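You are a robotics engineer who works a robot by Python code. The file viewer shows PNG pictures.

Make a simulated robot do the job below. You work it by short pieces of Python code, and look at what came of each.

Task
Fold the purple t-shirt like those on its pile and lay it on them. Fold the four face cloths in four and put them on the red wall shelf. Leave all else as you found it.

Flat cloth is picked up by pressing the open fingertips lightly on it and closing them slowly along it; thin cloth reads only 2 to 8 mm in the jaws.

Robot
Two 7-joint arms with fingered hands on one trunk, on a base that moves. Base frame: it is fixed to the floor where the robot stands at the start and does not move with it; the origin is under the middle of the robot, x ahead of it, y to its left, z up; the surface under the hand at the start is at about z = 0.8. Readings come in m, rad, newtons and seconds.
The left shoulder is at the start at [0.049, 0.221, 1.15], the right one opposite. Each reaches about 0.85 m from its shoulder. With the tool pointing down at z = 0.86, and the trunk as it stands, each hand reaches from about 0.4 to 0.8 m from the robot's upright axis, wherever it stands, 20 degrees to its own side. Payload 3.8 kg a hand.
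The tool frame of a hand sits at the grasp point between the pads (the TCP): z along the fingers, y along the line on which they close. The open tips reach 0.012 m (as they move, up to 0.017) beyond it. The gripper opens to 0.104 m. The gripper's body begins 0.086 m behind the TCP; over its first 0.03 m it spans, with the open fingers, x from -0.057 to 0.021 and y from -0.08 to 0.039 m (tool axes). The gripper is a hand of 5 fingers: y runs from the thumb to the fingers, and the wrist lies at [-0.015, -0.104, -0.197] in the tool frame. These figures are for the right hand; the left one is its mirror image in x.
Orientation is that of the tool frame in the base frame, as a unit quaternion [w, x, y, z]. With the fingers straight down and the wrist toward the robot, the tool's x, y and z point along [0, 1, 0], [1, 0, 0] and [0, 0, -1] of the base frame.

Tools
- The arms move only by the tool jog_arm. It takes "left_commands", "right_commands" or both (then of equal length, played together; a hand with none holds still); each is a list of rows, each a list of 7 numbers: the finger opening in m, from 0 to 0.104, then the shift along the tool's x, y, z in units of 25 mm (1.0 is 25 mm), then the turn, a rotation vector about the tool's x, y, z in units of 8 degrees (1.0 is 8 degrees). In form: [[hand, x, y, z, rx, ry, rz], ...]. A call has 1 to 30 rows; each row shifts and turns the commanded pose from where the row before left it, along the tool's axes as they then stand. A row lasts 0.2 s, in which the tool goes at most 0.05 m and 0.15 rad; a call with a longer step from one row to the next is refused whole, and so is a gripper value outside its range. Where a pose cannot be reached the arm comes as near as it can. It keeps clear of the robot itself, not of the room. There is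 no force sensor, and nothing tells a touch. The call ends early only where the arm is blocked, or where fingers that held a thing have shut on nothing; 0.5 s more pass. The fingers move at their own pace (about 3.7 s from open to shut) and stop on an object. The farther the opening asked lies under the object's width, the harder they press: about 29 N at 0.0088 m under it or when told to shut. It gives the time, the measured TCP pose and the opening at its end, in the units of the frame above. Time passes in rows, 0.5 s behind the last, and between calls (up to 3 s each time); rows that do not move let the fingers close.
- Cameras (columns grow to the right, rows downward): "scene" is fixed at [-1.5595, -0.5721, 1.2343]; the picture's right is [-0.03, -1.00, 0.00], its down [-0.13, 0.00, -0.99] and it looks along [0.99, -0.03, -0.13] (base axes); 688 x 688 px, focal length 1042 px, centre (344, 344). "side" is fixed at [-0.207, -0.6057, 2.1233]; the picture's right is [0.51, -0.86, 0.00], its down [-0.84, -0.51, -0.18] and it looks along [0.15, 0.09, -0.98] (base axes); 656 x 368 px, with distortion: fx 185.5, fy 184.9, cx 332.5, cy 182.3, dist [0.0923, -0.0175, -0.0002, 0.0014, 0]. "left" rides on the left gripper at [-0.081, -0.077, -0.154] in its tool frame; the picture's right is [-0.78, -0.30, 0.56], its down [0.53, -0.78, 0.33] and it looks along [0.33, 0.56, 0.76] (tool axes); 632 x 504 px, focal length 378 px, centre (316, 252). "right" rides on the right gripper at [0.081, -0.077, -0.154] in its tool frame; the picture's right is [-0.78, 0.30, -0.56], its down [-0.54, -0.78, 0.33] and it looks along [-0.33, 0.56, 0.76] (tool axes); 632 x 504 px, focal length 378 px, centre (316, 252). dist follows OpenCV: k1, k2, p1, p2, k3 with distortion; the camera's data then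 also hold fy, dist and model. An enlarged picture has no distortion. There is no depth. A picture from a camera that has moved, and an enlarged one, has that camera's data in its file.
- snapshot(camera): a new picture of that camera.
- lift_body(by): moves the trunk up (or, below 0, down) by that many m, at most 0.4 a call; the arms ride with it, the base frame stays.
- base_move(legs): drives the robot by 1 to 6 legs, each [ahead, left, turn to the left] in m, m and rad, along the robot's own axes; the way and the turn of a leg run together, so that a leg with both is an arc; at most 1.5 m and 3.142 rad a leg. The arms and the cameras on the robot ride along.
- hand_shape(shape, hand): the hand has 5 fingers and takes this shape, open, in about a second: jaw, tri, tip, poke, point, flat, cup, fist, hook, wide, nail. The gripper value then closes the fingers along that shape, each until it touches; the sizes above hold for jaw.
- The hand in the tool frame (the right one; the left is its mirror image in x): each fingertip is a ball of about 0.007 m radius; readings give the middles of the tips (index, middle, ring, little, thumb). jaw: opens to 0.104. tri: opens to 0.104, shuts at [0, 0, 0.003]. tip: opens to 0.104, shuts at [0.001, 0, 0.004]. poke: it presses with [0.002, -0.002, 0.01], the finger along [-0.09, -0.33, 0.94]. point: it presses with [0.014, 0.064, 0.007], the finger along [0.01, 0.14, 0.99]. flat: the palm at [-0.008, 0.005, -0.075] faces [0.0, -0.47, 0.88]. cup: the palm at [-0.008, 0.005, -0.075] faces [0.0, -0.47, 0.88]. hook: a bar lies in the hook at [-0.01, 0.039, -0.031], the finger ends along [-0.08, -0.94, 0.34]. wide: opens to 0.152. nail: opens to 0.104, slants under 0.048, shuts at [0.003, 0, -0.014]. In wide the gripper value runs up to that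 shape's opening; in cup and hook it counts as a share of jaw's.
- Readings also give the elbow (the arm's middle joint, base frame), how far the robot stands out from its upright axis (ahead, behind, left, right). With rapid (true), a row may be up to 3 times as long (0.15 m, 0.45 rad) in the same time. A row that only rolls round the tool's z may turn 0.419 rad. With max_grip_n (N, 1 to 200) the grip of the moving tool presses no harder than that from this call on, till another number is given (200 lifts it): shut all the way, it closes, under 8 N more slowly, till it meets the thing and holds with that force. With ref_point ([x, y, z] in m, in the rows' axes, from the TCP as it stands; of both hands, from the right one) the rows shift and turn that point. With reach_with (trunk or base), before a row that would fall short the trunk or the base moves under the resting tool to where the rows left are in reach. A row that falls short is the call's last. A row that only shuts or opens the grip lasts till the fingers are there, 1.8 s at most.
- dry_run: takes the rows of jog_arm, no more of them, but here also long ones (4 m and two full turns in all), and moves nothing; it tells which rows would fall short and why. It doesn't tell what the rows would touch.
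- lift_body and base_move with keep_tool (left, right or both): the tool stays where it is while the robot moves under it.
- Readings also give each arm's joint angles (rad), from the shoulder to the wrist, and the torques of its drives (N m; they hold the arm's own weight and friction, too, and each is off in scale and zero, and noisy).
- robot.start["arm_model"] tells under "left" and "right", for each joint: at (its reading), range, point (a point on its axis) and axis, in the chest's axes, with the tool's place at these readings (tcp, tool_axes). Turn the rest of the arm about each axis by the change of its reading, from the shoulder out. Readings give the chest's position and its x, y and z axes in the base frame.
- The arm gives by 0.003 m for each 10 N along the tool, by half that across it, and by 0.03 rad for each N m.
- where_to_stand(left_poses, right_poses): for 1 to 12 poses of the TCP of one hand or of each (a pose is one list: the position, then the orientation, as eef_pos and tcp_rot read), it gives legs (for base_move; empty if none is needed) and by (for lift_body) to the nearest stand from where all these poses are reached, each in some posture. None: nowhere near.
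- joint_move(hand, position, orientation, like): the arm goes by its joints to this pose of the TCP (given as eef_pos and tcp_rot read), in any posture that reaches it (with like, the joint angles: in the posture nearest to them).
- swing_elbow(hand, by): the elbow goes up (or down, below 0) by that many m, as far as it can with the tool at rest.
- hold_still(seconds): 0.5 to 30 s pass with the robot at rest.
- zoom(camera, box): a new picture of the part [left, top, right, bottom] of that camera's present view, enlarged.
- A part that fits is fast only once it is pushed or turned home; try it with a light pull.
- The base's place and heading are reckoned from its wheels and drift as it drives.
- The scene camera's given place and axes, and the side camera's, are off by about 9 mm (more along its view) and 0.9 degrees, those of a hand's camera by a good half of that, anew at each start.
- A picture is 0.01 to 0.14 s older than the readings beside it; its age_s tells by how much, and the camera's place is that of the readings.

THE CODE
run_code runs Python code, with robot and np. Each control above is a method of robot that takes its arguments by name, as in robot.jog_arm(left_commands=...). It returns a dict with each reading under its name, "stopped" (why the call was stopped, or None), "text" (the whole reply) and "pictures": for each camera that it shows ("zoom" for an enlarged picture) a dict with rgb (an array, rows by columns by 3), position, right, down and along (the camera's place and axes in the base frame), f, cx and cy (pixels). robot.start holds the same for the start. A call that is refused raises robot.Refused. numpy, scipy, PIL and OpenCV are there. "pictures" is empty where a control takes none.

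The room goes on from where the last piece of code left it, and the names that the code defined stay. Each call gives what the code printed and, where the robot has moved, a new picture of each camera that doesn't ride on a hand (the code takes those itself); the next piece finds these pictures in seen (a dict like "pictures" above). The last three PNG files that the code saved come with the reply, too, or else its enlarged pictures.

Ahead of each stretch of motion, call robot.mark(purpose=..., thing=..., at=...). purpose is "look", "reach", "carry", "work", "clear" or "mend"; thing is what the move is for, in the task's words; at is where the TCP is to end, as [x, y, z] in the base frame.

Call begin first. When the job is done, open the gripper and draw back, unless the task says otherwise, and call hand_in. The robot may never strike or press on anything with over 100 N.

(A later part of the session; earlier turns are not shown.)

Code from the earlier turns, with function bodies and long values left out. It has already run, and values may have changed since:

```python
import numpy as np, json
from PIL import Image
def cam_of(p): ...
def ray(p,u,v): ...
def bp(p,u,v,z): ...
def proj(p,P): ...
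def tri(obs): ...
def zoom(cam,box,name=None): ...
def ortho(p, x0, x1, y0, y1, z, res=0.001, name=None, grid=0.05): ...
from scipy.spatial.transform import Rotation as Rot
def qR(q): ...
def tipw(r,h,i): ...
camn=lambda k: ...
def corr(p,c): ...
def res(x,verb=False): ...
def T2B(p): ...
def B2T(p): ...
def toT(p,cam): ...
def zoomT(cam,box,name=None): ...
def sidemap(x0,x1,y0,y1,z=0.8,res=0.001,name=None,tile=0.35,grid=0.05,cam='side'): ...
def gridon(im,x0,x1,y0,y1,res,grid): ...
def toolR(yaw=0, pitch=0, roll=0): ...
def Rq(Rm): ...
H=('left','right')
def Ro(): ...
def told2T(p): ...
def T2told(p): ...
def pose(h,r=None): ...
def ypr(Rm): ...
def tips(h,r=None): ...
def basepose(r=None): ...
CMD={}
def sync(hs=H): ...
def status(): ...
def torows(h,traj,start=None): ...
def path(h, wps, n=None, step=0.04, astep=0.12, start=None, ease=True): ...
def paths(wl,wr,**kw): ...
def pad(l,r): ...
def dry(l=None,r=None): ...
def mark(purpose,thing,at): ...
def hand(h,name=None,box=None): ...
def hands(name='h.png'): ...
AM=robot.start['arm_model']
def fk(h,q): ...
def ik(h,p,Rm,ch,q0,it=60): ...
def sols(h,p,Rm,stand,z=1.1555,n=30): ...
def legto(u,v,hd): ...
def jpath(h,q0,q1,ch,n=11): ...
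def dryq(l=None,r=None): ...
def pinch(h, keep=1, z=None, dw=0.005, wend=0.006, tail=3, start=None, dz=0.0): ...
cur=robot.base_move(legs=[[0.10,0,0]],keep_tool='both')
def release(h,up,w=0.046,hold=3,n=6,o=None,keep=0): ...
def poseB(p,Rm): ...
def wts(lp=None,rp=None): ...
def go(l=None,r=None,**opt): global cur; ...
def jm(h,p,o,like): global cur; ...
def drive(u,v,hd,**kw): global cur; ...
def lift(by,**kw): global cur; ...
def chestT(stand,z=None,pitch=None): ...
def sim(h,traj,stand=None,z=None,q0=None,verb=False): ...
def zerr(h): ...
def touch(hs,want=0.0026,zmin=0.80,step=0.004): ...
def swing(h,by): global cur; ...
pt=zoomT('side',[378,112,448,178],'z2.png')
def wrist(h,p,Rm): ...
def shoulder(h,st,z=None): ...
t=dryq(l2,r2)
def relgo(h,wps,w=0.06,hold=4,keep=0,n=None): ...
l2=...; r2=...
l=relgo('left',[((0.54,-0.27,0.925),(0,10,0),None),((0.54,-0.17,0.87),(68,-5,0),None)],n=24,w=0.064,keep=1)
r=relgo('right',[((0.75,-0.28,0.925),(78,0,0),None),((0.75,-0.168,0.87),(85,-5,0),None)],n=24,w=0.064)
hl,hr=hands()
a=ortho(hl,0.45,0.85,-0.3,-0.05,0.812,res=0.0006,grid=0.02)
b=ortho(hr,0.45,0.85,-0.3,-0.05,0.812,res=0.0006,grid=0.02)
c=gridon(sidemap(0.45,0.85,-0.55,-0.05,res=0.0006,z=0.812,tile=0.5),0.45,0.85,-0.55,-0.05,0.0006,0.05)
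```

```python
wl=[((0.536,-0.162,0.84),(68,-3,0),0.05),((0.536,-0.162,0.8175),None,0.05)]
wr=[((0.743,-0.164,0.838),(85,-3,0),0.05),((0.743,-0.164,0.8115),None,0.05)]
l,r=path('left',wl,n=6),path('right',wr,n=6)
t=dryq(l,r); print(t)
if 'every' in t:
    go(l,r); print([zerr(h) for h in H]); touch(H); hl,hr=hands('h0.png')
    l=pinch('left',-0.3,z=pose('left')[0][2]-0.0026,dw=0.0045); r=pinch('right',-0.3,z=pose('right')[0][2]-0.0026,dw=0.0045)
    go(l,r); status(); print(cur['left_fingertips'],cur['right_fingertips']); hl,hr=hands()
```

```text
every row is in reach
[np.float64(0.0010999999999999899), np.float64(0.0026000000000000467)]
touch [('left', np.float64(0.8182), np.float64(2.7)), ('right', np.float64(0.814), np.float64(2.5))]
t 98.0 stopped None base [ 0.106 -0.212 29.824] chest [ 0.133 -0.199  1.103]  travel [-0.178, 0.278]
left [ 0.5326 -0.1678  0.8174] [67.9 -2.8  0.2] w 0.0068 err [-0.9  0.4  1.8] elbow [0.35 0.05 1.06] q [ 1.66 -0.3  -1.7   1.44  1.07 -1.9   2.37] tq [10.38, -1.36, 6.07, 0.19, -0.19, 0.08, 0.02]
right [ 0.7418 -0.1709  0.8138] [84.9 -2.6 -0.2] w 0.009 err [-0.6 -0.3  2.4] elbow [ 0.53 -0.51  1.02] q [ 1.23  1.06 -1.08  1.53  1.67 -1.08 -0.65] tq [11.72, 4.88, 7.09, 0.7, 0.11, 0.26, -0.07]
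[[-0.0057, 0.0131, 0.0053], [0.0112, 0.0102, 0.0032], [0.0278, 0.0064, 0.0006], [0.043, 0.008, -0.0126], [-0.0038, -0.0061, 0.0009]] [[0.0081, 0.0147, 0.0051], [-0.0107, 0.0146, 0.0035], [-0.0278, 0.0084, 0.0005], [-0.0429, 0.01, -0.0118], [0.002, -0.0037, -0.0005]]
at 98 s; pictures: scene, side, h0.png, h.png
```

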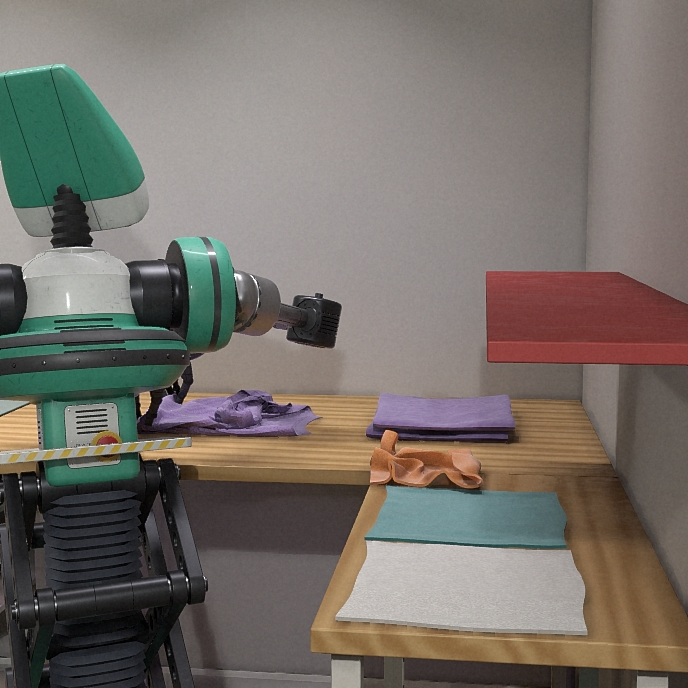

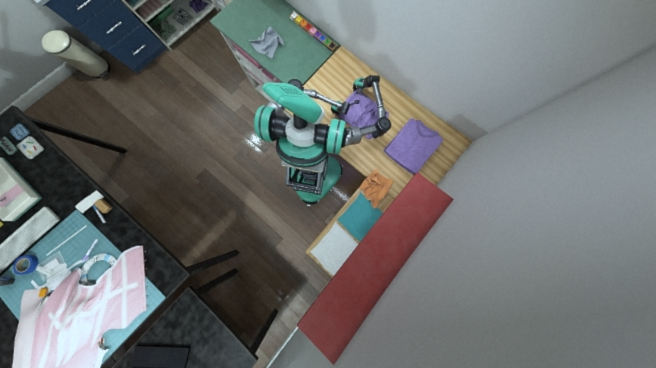

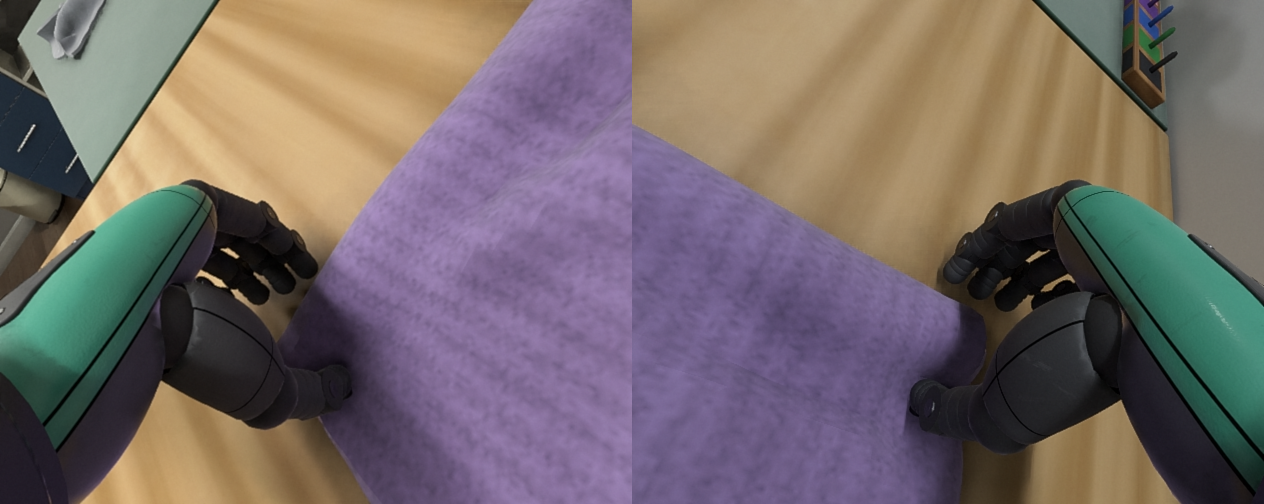

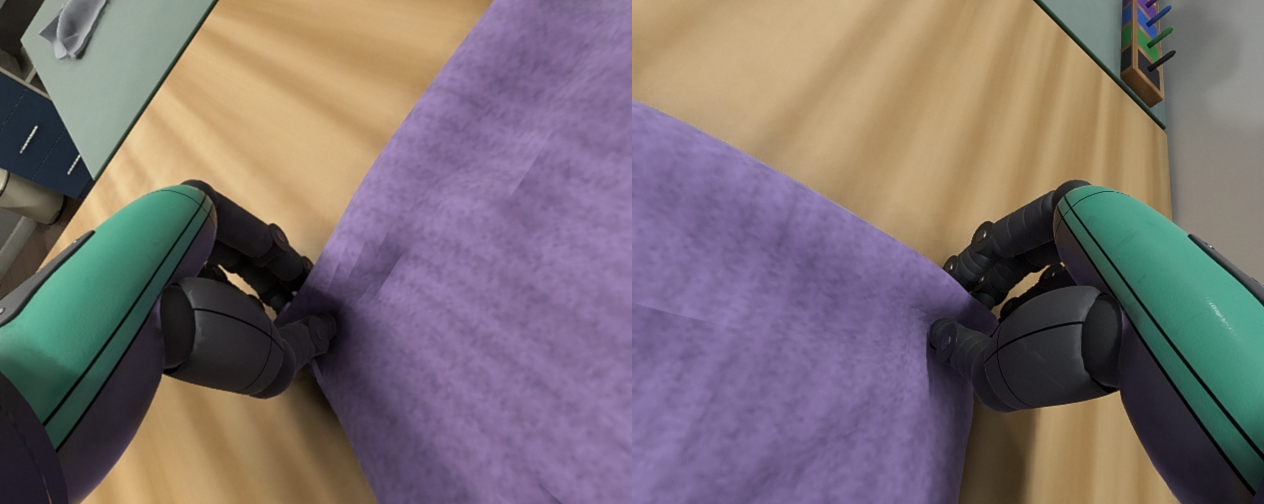

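```python
def pair(wps,s,dl=0,dr=0):
    wl=[];wr=[]
    for w in wps:
        c,psi,pit=w[:3]; a=np.radians(psi); e=np.array([-np.sin(a),np.cos(a),0])
        ss=w[3] if len(w)>3 and w[3] else s; yl,yr=(w[4] if len(w)>4 else (dl,dr))
        wl.append((np.array(c)+e*ss/2+[0,0,0.002],(psi+yl,pit,0),None)); wr.append((np.array(c)-e*ss/2-[0,0,0.002],(psi+yr,pit,0),None))
    return wl,wr
def boxd(p,lo,hi): return np.linalg.norm(np.maximum(np.maximum(np.array(lo)-p,p-np.array(hi)),0),axis=-1)
BOX={'shelf':([-0.577,-1.06,1.107],[0.388,-0.835,1.127]),'table':([0.287,-1.06,0.76],[0.99,0.197,0.80]),'wing':([-0.392,-1.06,0.76],[0.287,-0.654,0.805]),
     'orange':([0.13,-0.84,0.8],[0.385,-0.64,0.86]),'green':([0.44,0.2,0.76],[0.99,1.11,0.80]),'wallR':([-3,-2,0],[2,-1.058,3]),'wallB':([0.992,-2,0],[2,2,3]),'rack':([0.89,0.21,0.8],[0.97,0.69,0.85])}
def clear(h,traj,S):
    out={}
    for (p,Rm,w),pt in zip(traj,S['PT']):
        sh,el,wr_=pt[1],pt[3],pt[5]; t=np.linspace(0,1,8)[:,None]
        parts={'upper':(sh+(el-sh)*t,0.055),'elbow':(el[None],0.068),'fore':(el+(wr_-el)*t,0.03),'wrist':(wr_[None],0.048),'palm':(p+np.array([[0,-0.05,-0.14],[0.015*(1 if h=='left' else -1),0.0,-0.10]])@Rm.T,0.048),'cam':((p+Rm@np.array([-0.081 if h=='left' else 0.081,-0.077,-0.154]))[None],0.025)}
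        for b,(lo,hi) in BOX.items():
            for k,(P,rad) in parts.items():
                d=boxd(P,lo,hi).min()-rad
                if d<out.get((b,k),0.04): out[(b,k)]=round(float(d),3)
    return out
wl,wr=pair([((0.64,-0.19,0.92),89,3),((0.655,-0.215,1.08),76,24),((0.71,-0.17,1.235),43,48)],0.209,-21,-5)
l,r=paths(wl,wr,step=0.035); t=dryq(l,r); print(len(l),t)
a=sim('left',l);b=sim('right',r); print(a['Q'][-1].round(2),a['PT'][-1,3].round(2),b['Q'][-1].round(2),b['PT'][-1,3].round(2))
if 'every' in t:
    mark('carry','purple t-shirt',(0.52,-0.85,0.86))
    go(l,r); status(); hl,hr=hands()
    a=zoomT('scene',[0,130,360,490],'z1.png'); b=zoomT('side',[300,45,410,155],'z2.png')
```

```text
19 left hand would fall short: row 7, 9 (row 7: joint 2, 6 at its end (1 is at the shoulder); short by 0.031 m and 0.087 rad; another posture of the arm reaches the last pos
[ 2.56  0.06 -1.66  1.67  0.85 -1.39  1.65] [0.24 0.11 1.3 ] [ 1.47  1.54 -0.67  1.95  1.29 -0.71  0.44] [ 0.45 -0.61  1.11]
at 99 s; pictures: scene, side
```

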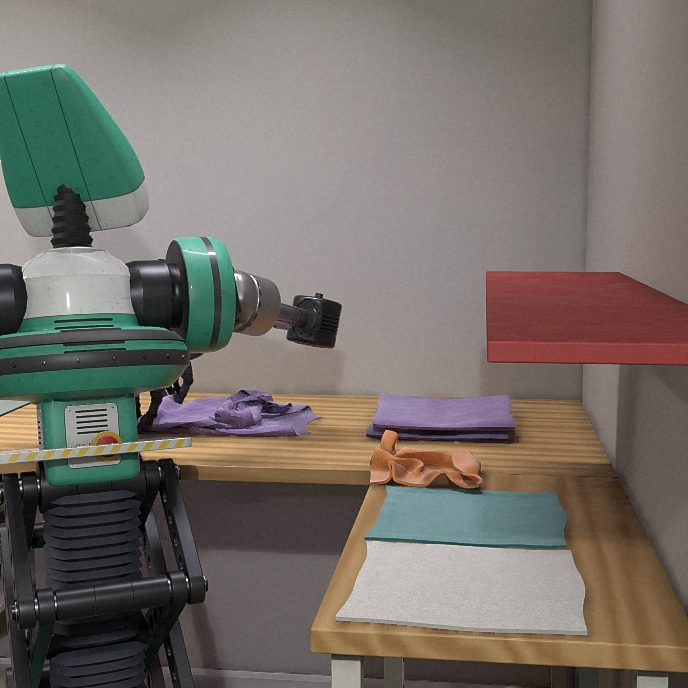

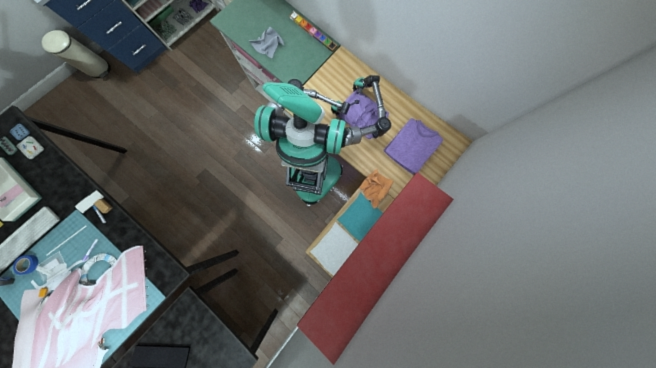

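```python
for W in [[((0.645,-0.17,0.92),84,0,None,(-25,-5)),((0.67,-0.17,1.08),66,14,None,(-28,-4)),((0.72,-0.16,1.235),43,45,None,(-24,-5))],
          [((0.65,-0.16,0.92),80,0,None,(-28,-3)),((0.68,-0.15,1.08),58,18,None,(-28,-3)),((0.73,-0.15,1.235),43,45,None,(-24,-5))]]:
    wl,wr=pair(W,0.209,-21,-5)
    l,r=paths(wl,wr,step=0.035); t=dryq(l,r); print(len(l),t)
    if 'every' in t: break
if 'every' in t:
    mark('carry','purple t-shirt',(0.52,-0.85,0.86))
    go(l,r); status(); hl,hr=hands()
    a=zoomT('scene',[0,130,360,490],'z1.png'); b=zoomT('side',[300,45,410,155],'z2.png')
```

```text
18 every row is in reach
t 102.6 stopped None base [ 0.106 -0.212 29.824] chest [ 0.134 -0.2    1.103]  travel [-0.178, 0.278]
left [ 0.6486 -0.0838  1.2374] [19.  45.1  0.2] w 0.0012 err [-0.1 -0.3  0.4] elbow [0.26 0.13 1.28] q [ 2.44  0.12 -1.56  1.67  0.81 -1.38  1.52] tq [11.42, 5.1, 6.6, -4.57, -1.37, 0.03, 0.06]
right [ 0.7909 -0.2369  1.2337] [38.1 45.2  0.1] w 0.0053 err [-0.3 -0.4  0.7] elbow [ 0.47 -0.59  1.11] q [ 1.59  1.45 -0.74  1.9   1.28 -0.82  0.41] tq [8.3, 2.33, 8.23, -1.23, -0.49, 1.29, -0.02]
at 103 s; pictures: scene, side, h.png, z1.png, z2.png
```

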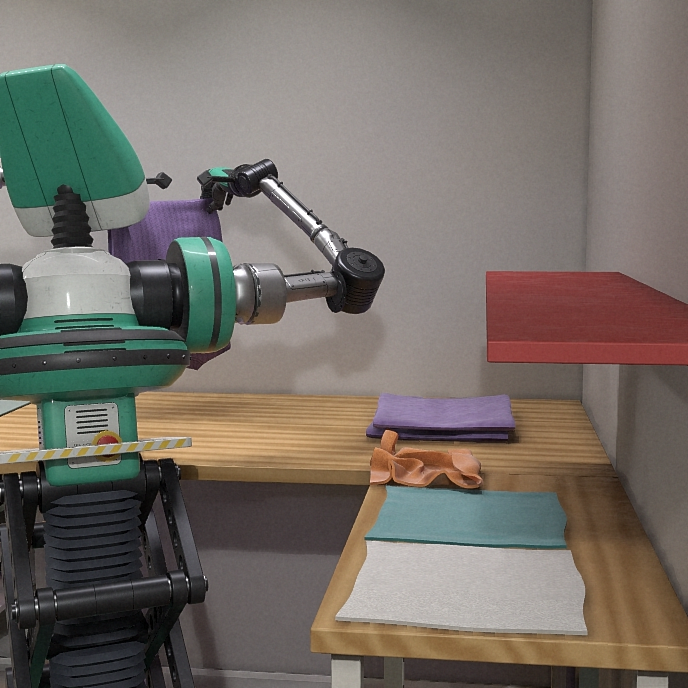

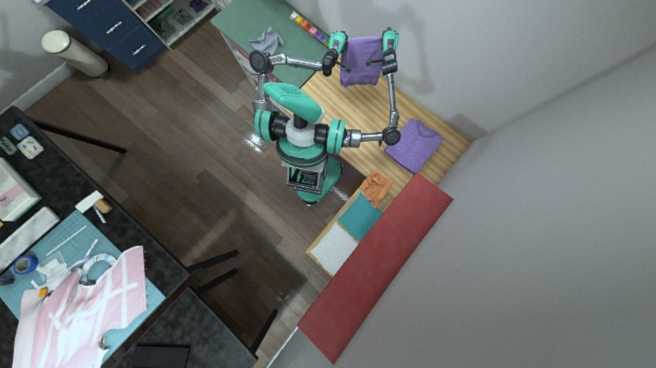

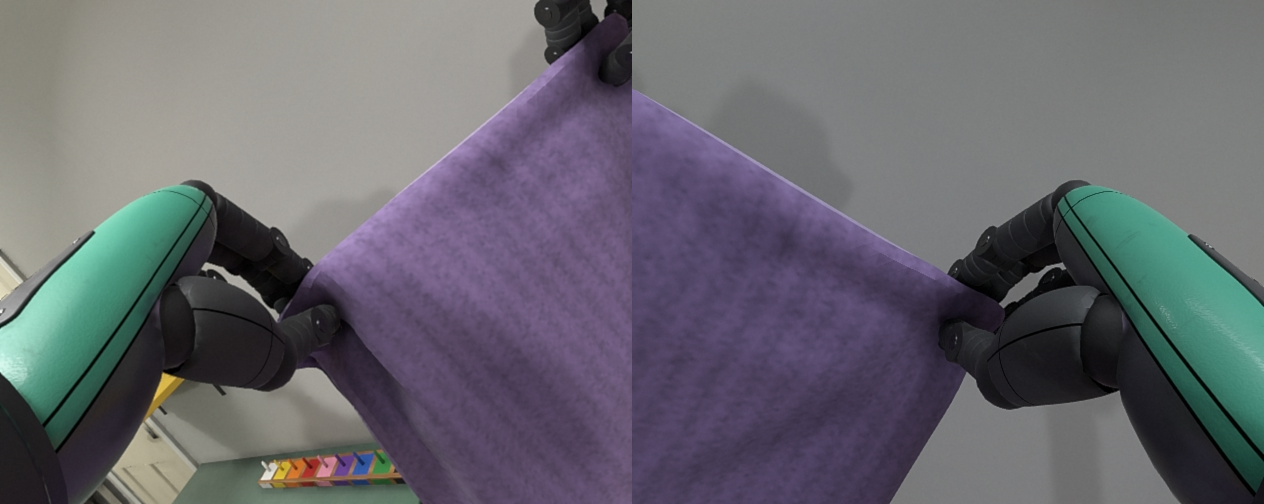

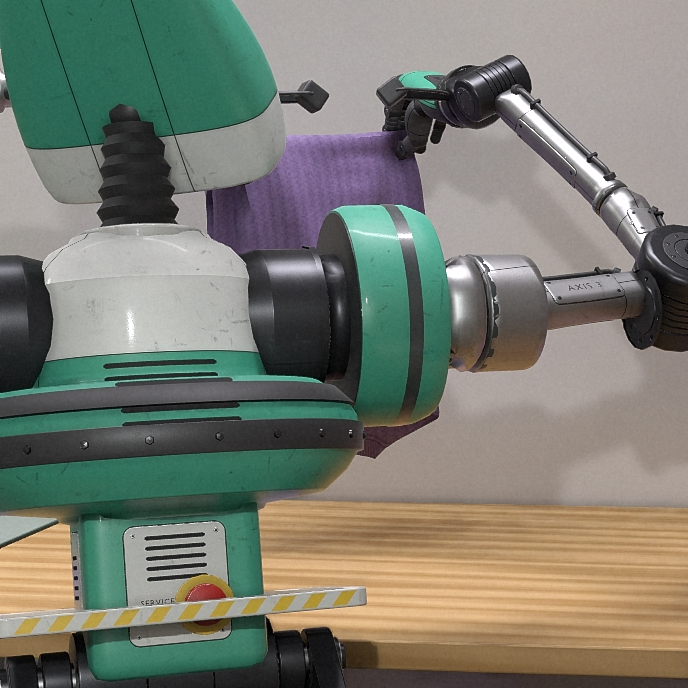

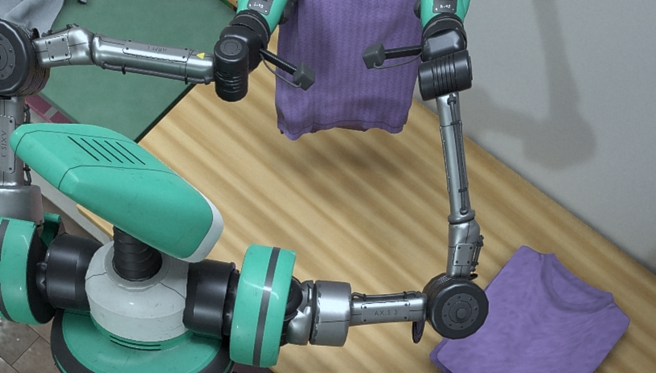

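```python
d=ray(a,373,458); o=a['position']; 
for u in (0.72,0.76,0.80): print('collar tip',(o+d*(u-o[0])/d[0]).round(3))
print(cur['left_fingertips'],cur['right_fingertips'])
print('pile',[bp(pt,x,y,0.835).round(3).tolist() for x,y in [(319,37),(492,158),(368,50),(463,113),(352,340)]])
ps=zoomT('scene',[355,380,525,460],'z1.png')
def swingsim(h,q,p,Rm,ch,dz):
    q=np.array(q,float); z0=(ch[0]+ch[1]@fk(h,q)[3][3])[2]; lo,hi=np.array(AM[h]['range']).T
    for _ in range(200):
        t,Rr,ax,pt=fk(h,q); z=(ch[0]+ch[1]@pt[3])[2]
        if (z-z0)*np.sign(dz)>=abs(dz): break
        J=np.vstack([np.cross(ax,t-pt).T,0.2*ax.T]); nvec=np.linalg.svd(J)[2][-1]
        z2=(ch[0]+ch[1]@fk(h,q+nvec*1e-3)[3][3])[2]; q2=q+nvec*0.03*np.sign((z2-z)*dz)
        if (q2<lo).any() or (q2>hi).any(): break
        q=ik(h,p,Rm,ch,q2,it=2)[0]
    return q
def moved(h,st):   # pose of hand h after the base has gone to st
    b=basepose(); Rz=Rot.from_euler('z',st[2]-b[2],degrees=True).as_matrix(); p,Rm,w=CMD[h]
    return [np.r_[st[:2],0]+Rz@(p-np.r_[b[:2],0]),Rz@Rm,w]
ST=np.array([0.135,-0.335,-13])
qr=swingsim('right',cur['right_joint angles'],*CMD['right'][:2],chestT(basepose()),-0.13); print(qr.round(2))
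sl,sr=moved('left',ST),moved('right',ST); print(sl[0].round(3),sr[0].round(3))
W=[((0.80,-0.745,1.225),0,52,None,(-28,-12)),((0.885,-0.745,1.20),0,58,None,(-33,-16)),((0.885,-0.745,1.165),0,58,None,(-33,-16)),((0.72,-0.745,1.04),0,42,None,(-28,-14)),((0.525,-0.745,0.865),0,25,None,(-22,-14))]
wl,wr=pair(W,0.205); n=24
l=path('left',wl,start=sl,n=n); r=path('right',wr,start=sr,n=n)
A=sim('left',l,ST); B=sim('right',[sr]+r,ST,q0=qr)
print([round(float(x[k]),3) for x in (A,B) for k in('e','dmin','dmax')]); print(clear('left',l,A),clear('right',[sr]+r,B))
print(np.c_[[p for p,_,_ in [sr]+r],B['PT'][:,3]][::3].round(2)); print(A['Q'][::6].round(2)); print(B['Q'][::6].round(2))
```

```text
collar tip [ 0.72  -0.217  0.895]
collar tip [ 0.76  -0.206  0.889]
collar tip [ 0.8   -0.194  0.883]
[[-0.0061, 0.0138, 0.0058], [0.0099, 0.0079, 0.0046], [0.0284, 0.0021, 0.0002], [0.0422, 0.0043, -0.0117], [-0.0079, -0.0044, 0.0009]] [[0.0055, 0.0151, 0.0048], [-0.0109, 0.0171, 0.0063], [-0.0276, 0.0054, -0.0005], [-0.0439, 0.0067, -0.0114], [-0.002, -0.0024, 0.0001]]
pile [[0.83, -0.611, 0.835], [0.84, -0.882, 0.835], [0.858, -0.671, 0.835], [0.867, -0.818, 0.835], [0.525, -0.887, 0.835]]
[ 1.2   0.48  0.28  1.89  0.69 -1.56 -0.11]
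[ 0.62  -0.61   1.237] [ 0.621 -0.819  1.233]
[0.0, 0.452, 0.605, 0.0, 0.338, 0.582]
{} {('shelf', 'fore'): 0.024, ('orange', 'elbow'): -0.068, ('orange', 'upper'): -0.055, ('orange', 'fore'): -0.03, ('table', 'upper'): 0.021, ('table', 'elbow'): 0.008, ('wing', 'upper'): -0.035, ('wing', 'elbow'): -0.048, ('wing', 'fore'): -0.01, ('shelf', 'wrist'): 0.017}
[[ 0.62 -0.82  1.23  0.34 -0.76  0.98]
 [ 0.68 -0.83  1.23  0.35 -0.75  0.99]
 [ 0.77 -0.85  1.23  0.38 -0.73  1.01]
 [ 0.88 -0.85  1.2   0.41 -0.69  1.04]
 [ 0.84 -0.85  1.11  0.38 -0.7   0.97]
 [ 0.72 -0.85  1.04  0.29 -0.72  0.89]
 [ 0.64 -0.85  0.97  0.22 -0.71  0.85]
 [ 0.57 -0.85  0.91  0.15 -0.69  0.83]
 [ 0.53 -0.85  0.86  0.11 -0.67  0.83]]
[[ 2.41  0.1  -1.57  1.6   0.77 -1.32  1.5 ]
 [ 2.19  0.01 -1.67  1.06  0.55 -0.8   1.39]
 [ 1.96  0.08 -1.68  1.23  0.28 -0.84  1.54]
 [ 1.83 -0.01 -1.72  1.68  0.38 -1.44  1.69]]
[[ 1.2   0.48  0.28  1.89  0.69 -1.56 -0.11]
 [ 1.34  0.36  0.08  1.42  0.46 -1.07 -0.17]
 [ 1.19  0.27  0.04  1.25  0.33 -0.71 -0.14]
 [ 0.49  0.42  0.34  2.    0.55 -1.13 -0.1 ]
 [ 0.06  0.35  0.57  2.19  0.71 -1.15 -0.22]]
at 104 s; pictures: z1.png
```

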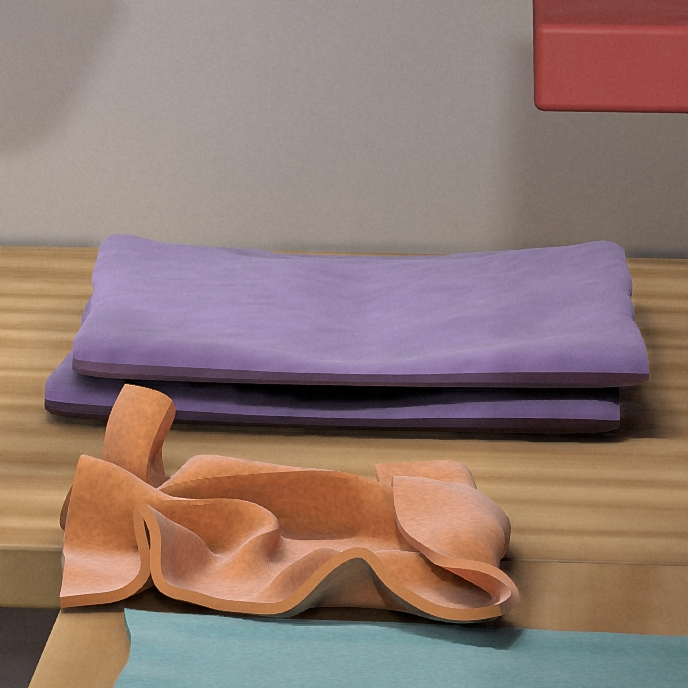

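```python
swing('right',-0.13); status()
q=np.array(cur['right_joint angles'])
for s in np.linspace(0.5,1,6):
    b=basepose(); st=b+(ST-b)*s; m=moved('right',st); S_=sim('right',[m],st); print(st.round(2),S_['PT'][0,3].round(2),clear('right',[m],S_))
```

```text
t 105.8 stopped None base [ 0.106 -0.212 29.824] chest [ 0.134 -0.2    1.102]  travel [-0.178, 0.278]
left [ 0.6485 -0.0844  1.2373] [19.  45.1  0.2] w 0.0012 err [-0.2 -0.8  0.3] elbow [0.25 0.13 1.28] q [ 2.45  0.12 -1.57  1.66  0.82 -1.37  1.52] tq [12.52, 5.5, 7.13, -4.98, -1.29, -0.01, -0.07]
right [ 0.7908 -0.2371  1.2328] [38.1 45.   0.2] w 0.0053 err [-0.5 -0.7 -0.2] elbow [ 0.55 -0.4   0.98] q [ 1.18  0.56  0.24  1.9   0.74 -1.52 -0.04] tq [13.49, 4.8, 1.6, 2.06, 0.05, 1.38, -0.01]
[ 0.12 -0.27  8.41] [ 0.46 -0.61  0.98] {}
[ 0.12 -0.29  4.13] [ 0.43 -0.65  0.98] {}
[ 0.13 -0.3  -0.15] [ 0.41 -0.68  0.98] {}
[ 0.13 -0.31 -4.44] [ 0.38 -0.71  0.98] {}
[ 0.13 -0.32 -8.72] [ 0.35 -0.74  0.98] {}
[  0.14  -0.34 -13.  ] [ 0.32 -0.77  0.98] {('shelf', 'fore'): 0.015}
at 106 s; pictures: scene, side
```

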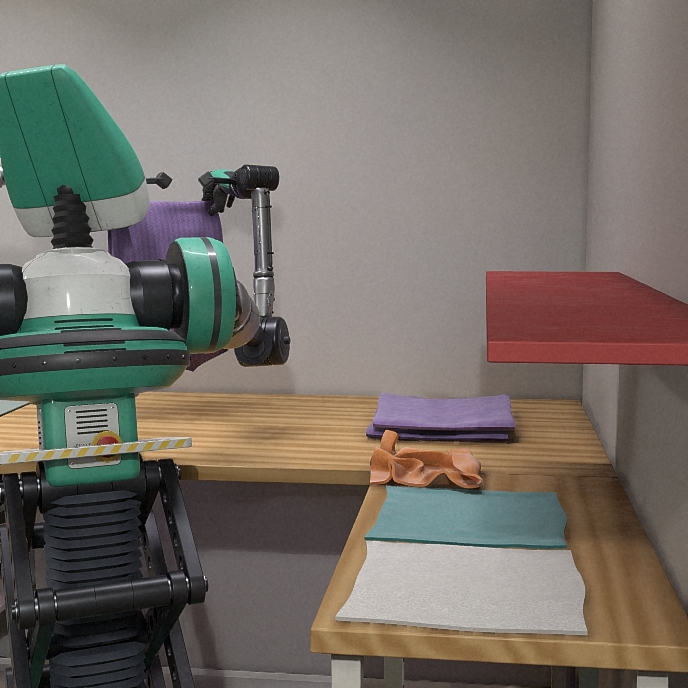

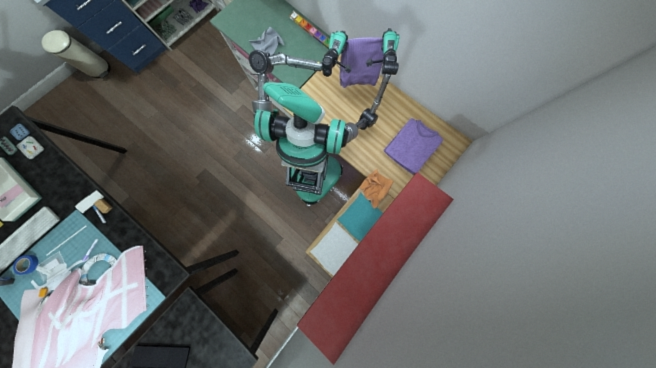

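```python
wl,wr=pair([((0.766,-0.063,1.235),43,50,None,(-25,-8))],0.206)
l,r=paths(wl,wr,step=0.03); go(l,r)
ST=np.array([0.138,-0.335,-13]); m=moved('right',ST); S_=sim('right',[m],ST); c=clear('right',[m],S_); print(S_['PT'][0,3].round(2),c)
if not c or min(c.values())>0.03:
    drive(*ST); status(); hl,hr=hands()
    a=zoomT('scene',[260,130,600,470],'z1.png'); b=zoomT('side',[360,80,470,190],'z2.png')
```

```text
[ 0.36 -0.74  0.98] {}
t 112.0 stopped None base [  0.141  -0.341 -13.663] chest [ 0.168 -0.347  1.103]  travel [-0.178, 0.278]
left [ 0.7219 -0.5763  1.2384] [-25.2  50.    0.1] w 0.0009 err [0. 0. 0.] elbow [ 0.51 -0.14  1.25] q [ 2.36  0.29 -1.65  1.63  0.65 -1.13  1.48] tq [14.15, 2.38, 7.54, -4.49, -1.14, 0.09, -0.04]
right [ 0.7215 -0.782   1.2331] [-7.9 49.9 -0. ] w 0.0053 err [0. 0. 0.] elbow [ 0.36 -0.74  0.98] q [ 1.23  0.42  0.01  1.76  0.5  -1.26  0.04] tq [15.35, 3.23, 2.78, 3.46, -0.14, 1.33, -0.05]
at 113 s; pictures: scene, side, h.png, z1.png, z2.png
```

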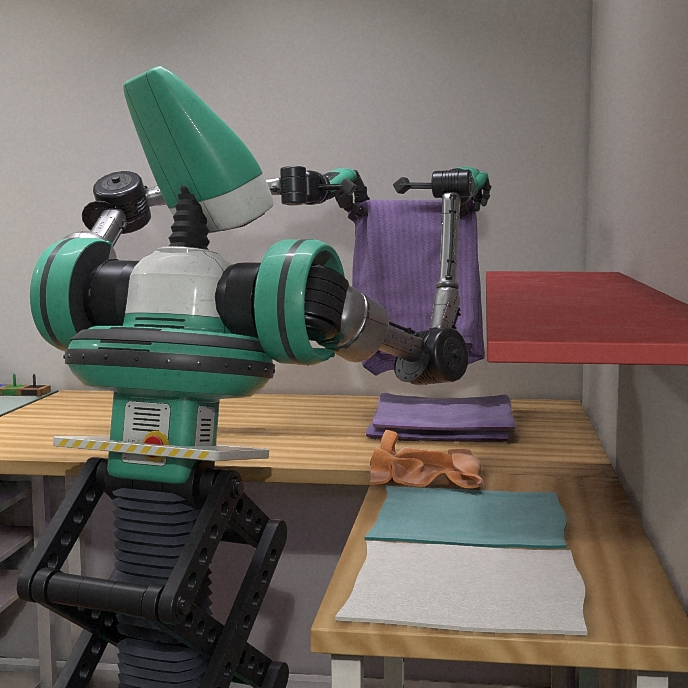

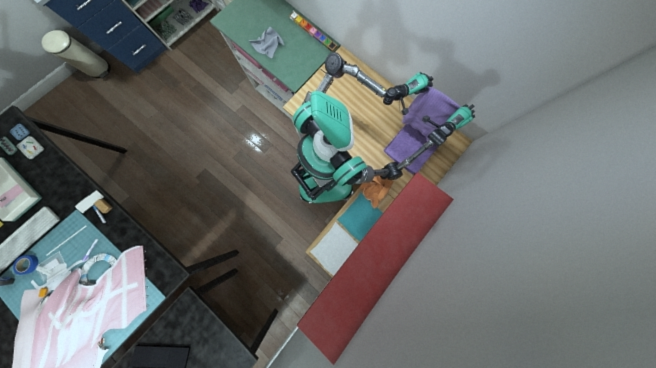

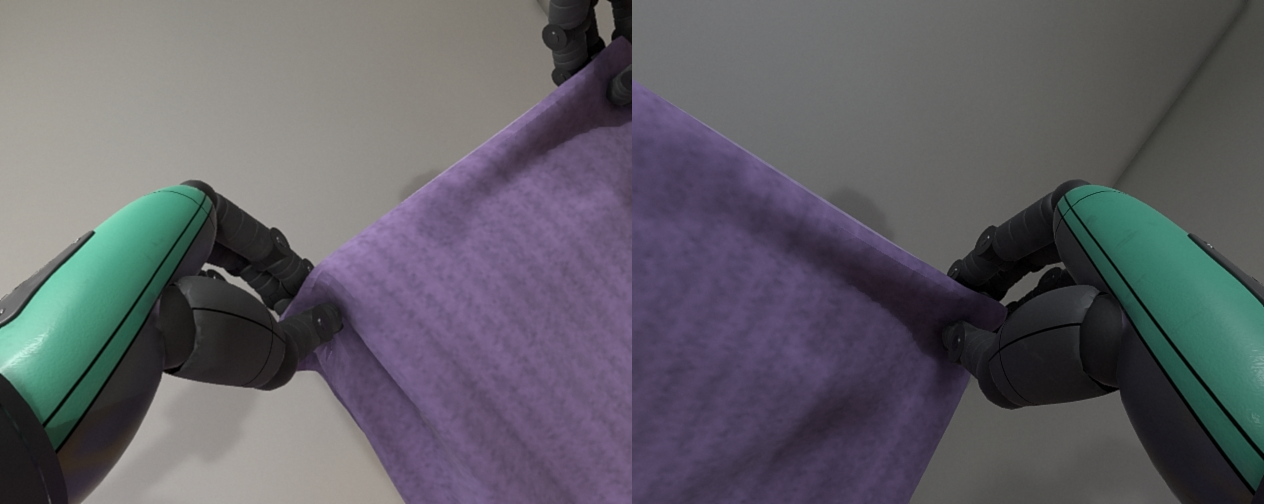

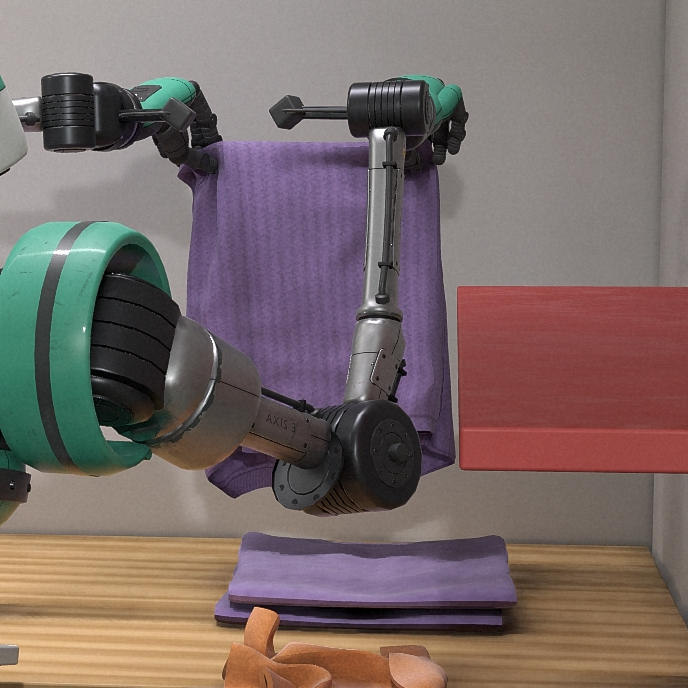

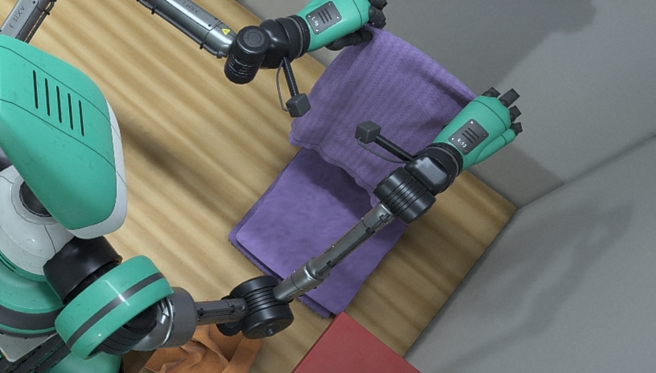

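```python
def camtold(h):
    p,Rm=pose(h); return p+Rm@np.array([-0.081 if h=='left' else 0.081,-0.077,-0.154])
print(tri([(a,177,113),(b,296,103)]),camtold('left').round(3))
print(tri([(a,286,112),(b,367,131)]),camtold('right').round(3))
def atu(p,x,y,u): d=ray(p,x,y); o=p['position']; return (o+d*(u-o[0])/d[0]).round(3)
for x,y in [(190,230),(188,320),(438,200),(454,460),(237,498),(208,472),(440,425),(213,170),(420,165)]: print((x,y),atu(a,x,y,0.725))
print(tips('left')[[0,4]].round(3),tips('right')[[0,4]].round(3))
```

```text
(array([ 0.52136156, -0.57312355,  1.27897414]), [array([-2.7, -0.1]), array([1.5, 0.9])]) [ 0.536 -0.578  1.278]
(array([ 0.55186037, -0.67416169,  1.27977824]), [array([ 0.1, -0.2]), array([-0.1, -0. ])]) [ 0.567 -0.679  1.273]
(190, 230) [ 0.725 -0.562  1.165]
(188, 320) [ 0.725 -0.559  1.072]
(438, 200) [ 0.725 -0.814  1.195]
(454, 460) [ 0.725 -0.833  0.93 ]
(237, 498) [ 0.725 -0.61   0.887]
(208, 472) [ 0.725 -0.579  0.914]
(440, 425) [ 0.725 -0.819  0.966]
(213, 170) [ 0.725 -0.586  1.226]
(420, 165) [ 0.725 -0.796  1.23 ]
[[ 0.731 -0.587  1.245]
 [ 0.717 -0.584  1.235]] [[ 0.737 -0.778  1.242]
 [ 0.72  -0.785  1.232]]
at 113 s; pictures: none, as the robot has not moved
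```

```python
for umax in (0.905,0.895,0.885,0.875):
    W=[((0.83,-0.725,1.228),0,55,None,(-31,-14)),((umax,-0.733,1.205),0,58,None,(-35,-18)),((umax,-0.733,1.15),0,56,None,(-35,-18))]
    wl,wr=pair(W,0.206); l,r=paths(wl,wr,step=0.025); t=dryq(l,r); print(umax,len(l),t)
    if 'every' in t: break
B=sim('right',r); print(clear('right',r,B),B['PT'][-1,3].round(2))
if 'every' in t:
    go(l,r); status(); hl,hr=hands()
    a=zoomT('scene',[340,300,540,460],'z1.png'); b=zoomT('side',[380,90,480,180],'z2.png')
```

```text
0.905 14 every row is in reach
{} [ 0.41 -0.69  1.02]
t 118.1 stopped None base [  0.141  -0.341 -13.663] chest [ 0.168 -0.347  1.102]  travel [-0.178, 0.278]
left [ 0.9049 -0.6305  1.1518] [-34.9  56.2   0.1] w 0.0 err [-0.1 -0.5 -0.2] elbow [ 0.53 -0.23  1.14] q [ 1.95  0.02 -1.64  0.8   0.22 -0.4   1.5 ] tq [19.22, 0.89, 6.22, -1.58, -0.48, 0.11, 0.01]
right [ 0.9047 -0.8366  1.1489] [-18.3  56.3   0. ] w 0.004 err [-0.3 -0.6  0.9] elbow [ 0.41 -0.69  1.02] q [ 1.41  0.22 -0.11  0.95  0.14 -0.52  0.06] tq [20.34, 0.87, 1.61, 6.81, -0.02, 1.31, -0.09]
at 119 s; pictures: scene, side, h.png, z1.png, z2.png
```

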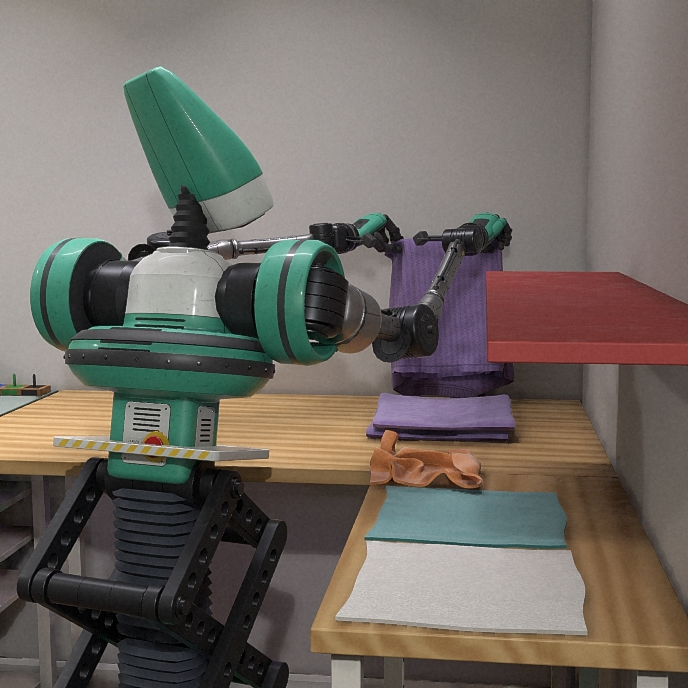

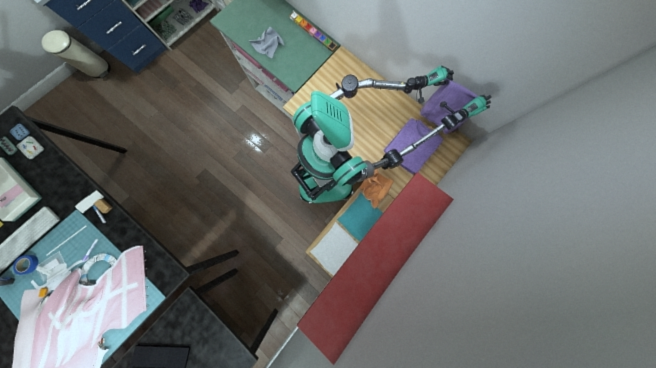

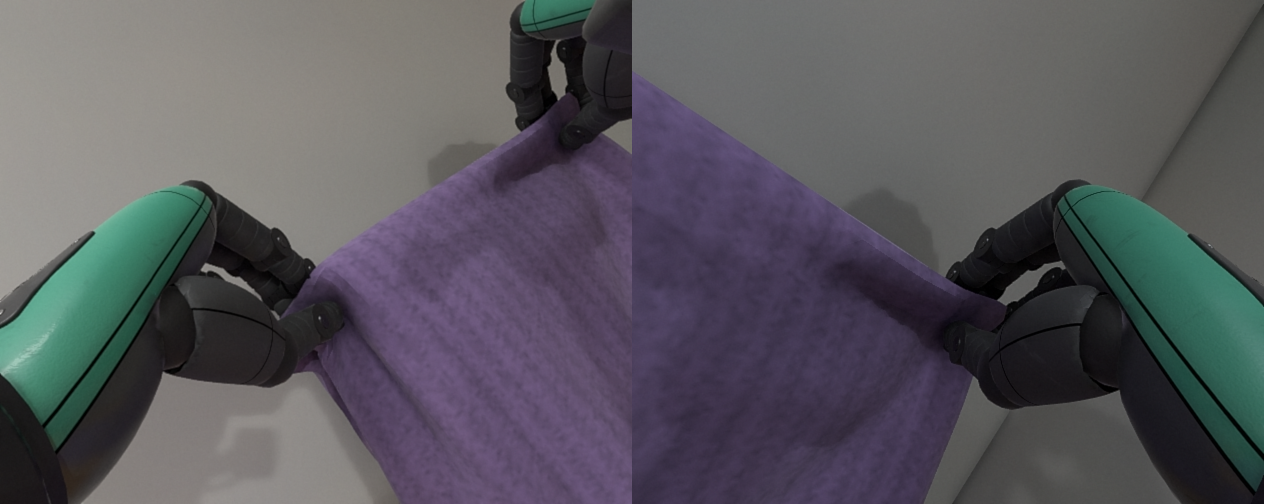

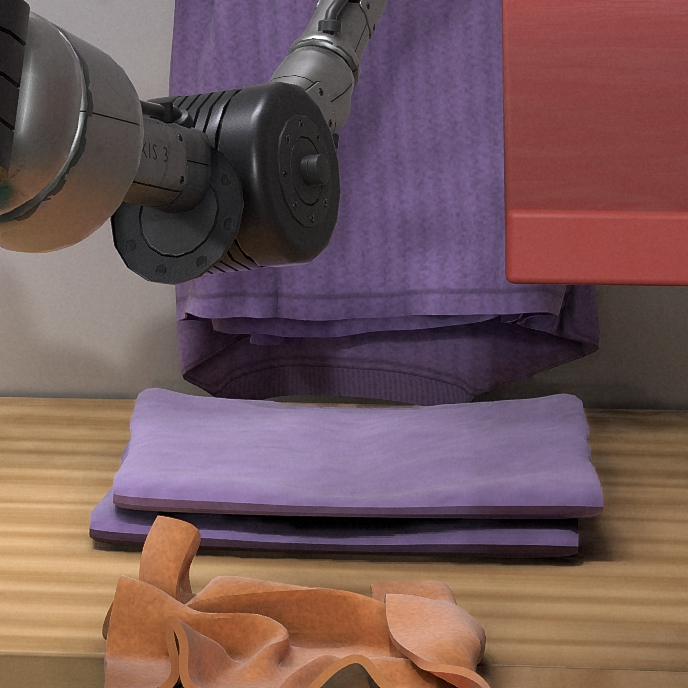

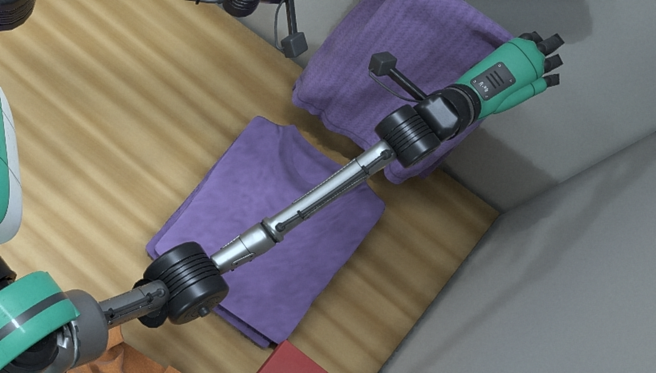

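```python
print([atu(a,x,y,u).tolist() for x,y,u in [(181,372,0.92),(598,347,0.92),(140,392,0.835),(583,398,0.835),(113,500,0.51),(604,510,0.51),(350,320,0.895),(470,402,0.92)]])
W=[((0.865,-0.728,1.113),0,54,None,(-33,-18)),((0.80,-0.725,1.098),0,52,None,(-31,-18)),((0.735,-0.725,1.043),0,49,None,(-29,-18))]
wl,wr=pair(W,0.206); l,r=paths(wl,wr,step=0.022); t=dryq(l,r); print(len(l),t)
B=sim('right',r); c=clear('right',r,B); print(c,B['PT'][-1,3].round(2))
if 'every' in t and (not c or min(c.values())>-0.02):
    print('elbow path',B['PT'][::3,3].round(3))
```

```text
[[0.92, -0.625, 0.828], [0.92, -0.9, 0.849], [0.835, -0.606, 0.829], [0.835, -0.888, 0.83], [0.51, -0.624, 0.826], [0.51, -0.893, 0.827], [0.895, -0.738, 0.869], [0.92, -0.817, 0.811]]
13 every row is in reach
{('orange', 'elbow'): -0.052, ('orange', 'upper'): -0.039, ('orange', 'fore'): -0.014, ('table', 'elbow'): 0.008, ('wing', 'elbow'): 0.003, ('wing', 'upper'): 0.016, ('table', 'upper'): 0.021} [ 0.28 -0.72  0.88]
at 119 s; pictures: scene, side
```

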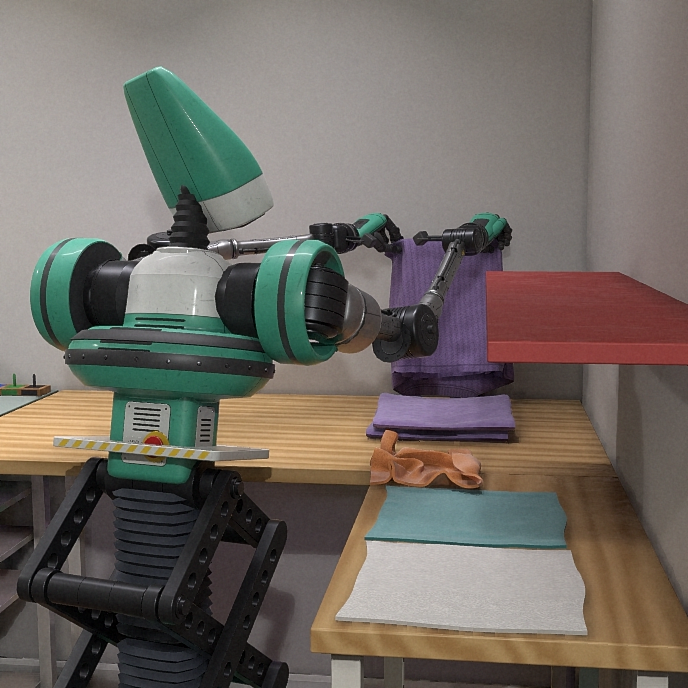

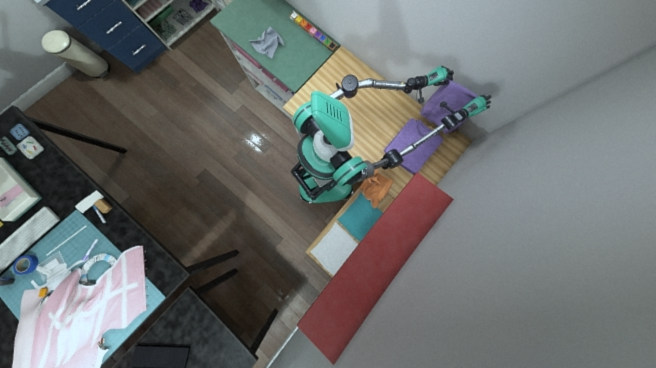

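```python
Wall=[((0.865,-0.726,1.113),0,54,None,(-33,-18)),((0.80,-0.724,1.098),0,52,None,(-31,-19)),((0.72,-0.729,1.03),0,47,None,(-28,-20)),((0.62,-0.735,0.94),0,38,None,(-24,-20)),((0.533,-0.74,0.86),0,27,None,(-20,-20))]
wl,wr=pair(Wall,0.206); l,r=paths(wl,wr,step=0.024); print(len(l))
for dz in (0.03,0.045,0.06,0.08,0.1):
    q=swingsim('right',cur['right_joint angles'],*CMD['right'][:2],chestT(basepose()),dz)
    B=sim('right',[CMD['right']]+r,q0=q); print(dz,clear('right',[CMD['right']]+r,B),round(B['e'],3)); print('   ',B['PT'][::4,3].round(2).tolist(),B['PT'][-1,3].round(2))
```

```text
26
0.03 {('shelf', 'elbow'): 0.001, ('shelf', 'upper'): 0.01, ('shelf', 'fore'): 0.039} 0.0
    [[0.39, -0.74, 1.05], [0.35, -0.77, 1.01], [0.29, -0.8, 0.98], [0.22, -0.83, 0.97], [0.14, -0.85, 1.0], [0.08, -0.85, 1.02], [0.04, -0.83, 1.0]] [ 0.03 -0.82  0.99]
0.045 {('shelf', 'upper'): -0.055, ('shelf', 'elbow'): -0.068, ('shelf', 'fore'): -0.03} 0.0
    [[0.38, -0.75, 1.06], [0.34, -0.78, 1.03], [0.28, -0.82, 1.01], [0.21, -0.85, 1.01], [0.14, -0.86, 1.05], [0.1, -0.86, 1.11], [0.08, -0.85, 1.15]] [ 0.08 -0.85  1.16]
0.06 {('shelf', 'upper'): -0.055, ('shelf', 'elbow'): -0.068, ('shelf', 'fore'): -0.03} 0.0
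    [[0.37, -0.76, 1.08], [0.34, -0.79, 1.05], [0.27, -0.83, 1.04], [0.2, -0.85, 1.04], [0.14, -0.86, 1.07], [0.09, -0.86, 1.1], [0.07, -0.85, 1.13]] [ 0.07 -0.85  1.13]
0.08 {('shelf', 'upper'): -0.055, ('shelf', 'elbow'): -0.068, ('shelf', 'fore'): -0.03} 0.0
    [[0.37, -0.77, 1.1], [0.33, -0.8, 1.08], [0.27, -0.84, 1.07], [0.2, -0.86, 1.07], [0.14, -0.86, 1.08], [0.09, -0.86, 1.1], [0.07, -0.85, 1.11]] [ 0.06 -0.85  1.12]
0.1 {('shelf', 'upper'): -0.052, ('shelf', 'elbow'): -0.065, ('shelf', 'fore'): -0.027} 0.0
    [[0.36, -0.77, 1.12], [0.33, -0.81, 1.1], [0.27, -0.84, 1.1], [0.2, -0.86, 1.09], [0.14, -0.86, 1.09], [0.09, -0.86, 1.09], [0.06, -0.85, 1.1]] [ 0.05 -0.85  1.1 ]
at 119 s; pictures: none, as the robot has not moved
```

```python
swing('right',0.028); print(told2T(cur['right_elbow']).round(3))
B=sim('right',r); print(clear('right',r,B),B['PT'][::4,3].round(2).tolist())
k=13
c=clear('right',r[:k],dict(PT=B['PT'][:k])); print(c,r[k-1][0].round(3))
t=dryq(l,r); print(t)
if (not c or min(c.values())>0.015) and 'every' in t:
    go(l[:k],r[:k]); status(); print('pred',B['PT'][k-1,3].round(3)); hl,hr=hands()
    a=zoomT('scene',[340,270,540,460],'z1.png'); b=zoomT('side',[370,90,470,180],'z2.png')
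```

```text
[ 0.388 -0.741  1.044]
{('orange', 'elbow'): 0.031} [[0.38, -0.74, 1.04], [0.34, -0.77, 1.0], [0.28, -0.8, 0.97], [0.2, -0.83, 0.96], [0.12, -0.84, 0.99], [0.07, -0.83, 0.99], [0.03, -0.81, 0.98]]
{('orange', 'elbow'): 0.031} [ 0.71  -0.833  1.019]
every row is in reach
t 123.2 stopped None base [  0.141  -0.341 -13.549] chest [ 0.169 -0.347  1.102]  travel [-0.178, 0.278]
left [ 0.71   -0.6272  1.0237] [-28.   46.3  -0.2] w 0.0 err [-0.2 -0.6  0.3] elbow [ 0.55 -0.19  1.11] q [ 1.84  0.18 -1.66  1.68  0.15 -1.23  1.62] tq [14.43, 0.47, 8.23, -0.79, -1.2, 0.01, 0.03]
right [ 0.7099 -0.8326  1.0207] [-20.1  46.5  -0. ] w 0.004 err [-0.3  0.   1.3] elbow [ 0.2  -0.83  0.96] q [ 0.7   0.98 -0.28  1.93  0.23 -0.8   0.82] tq [12.22, 7.28, 7.92, 2.64, -0.59, 0.69, -0.1]
pred [ 0.202 -0.827  0.96 ]
at 124 s; pictures: scene, side, h.png, z1.png, z2.png
```

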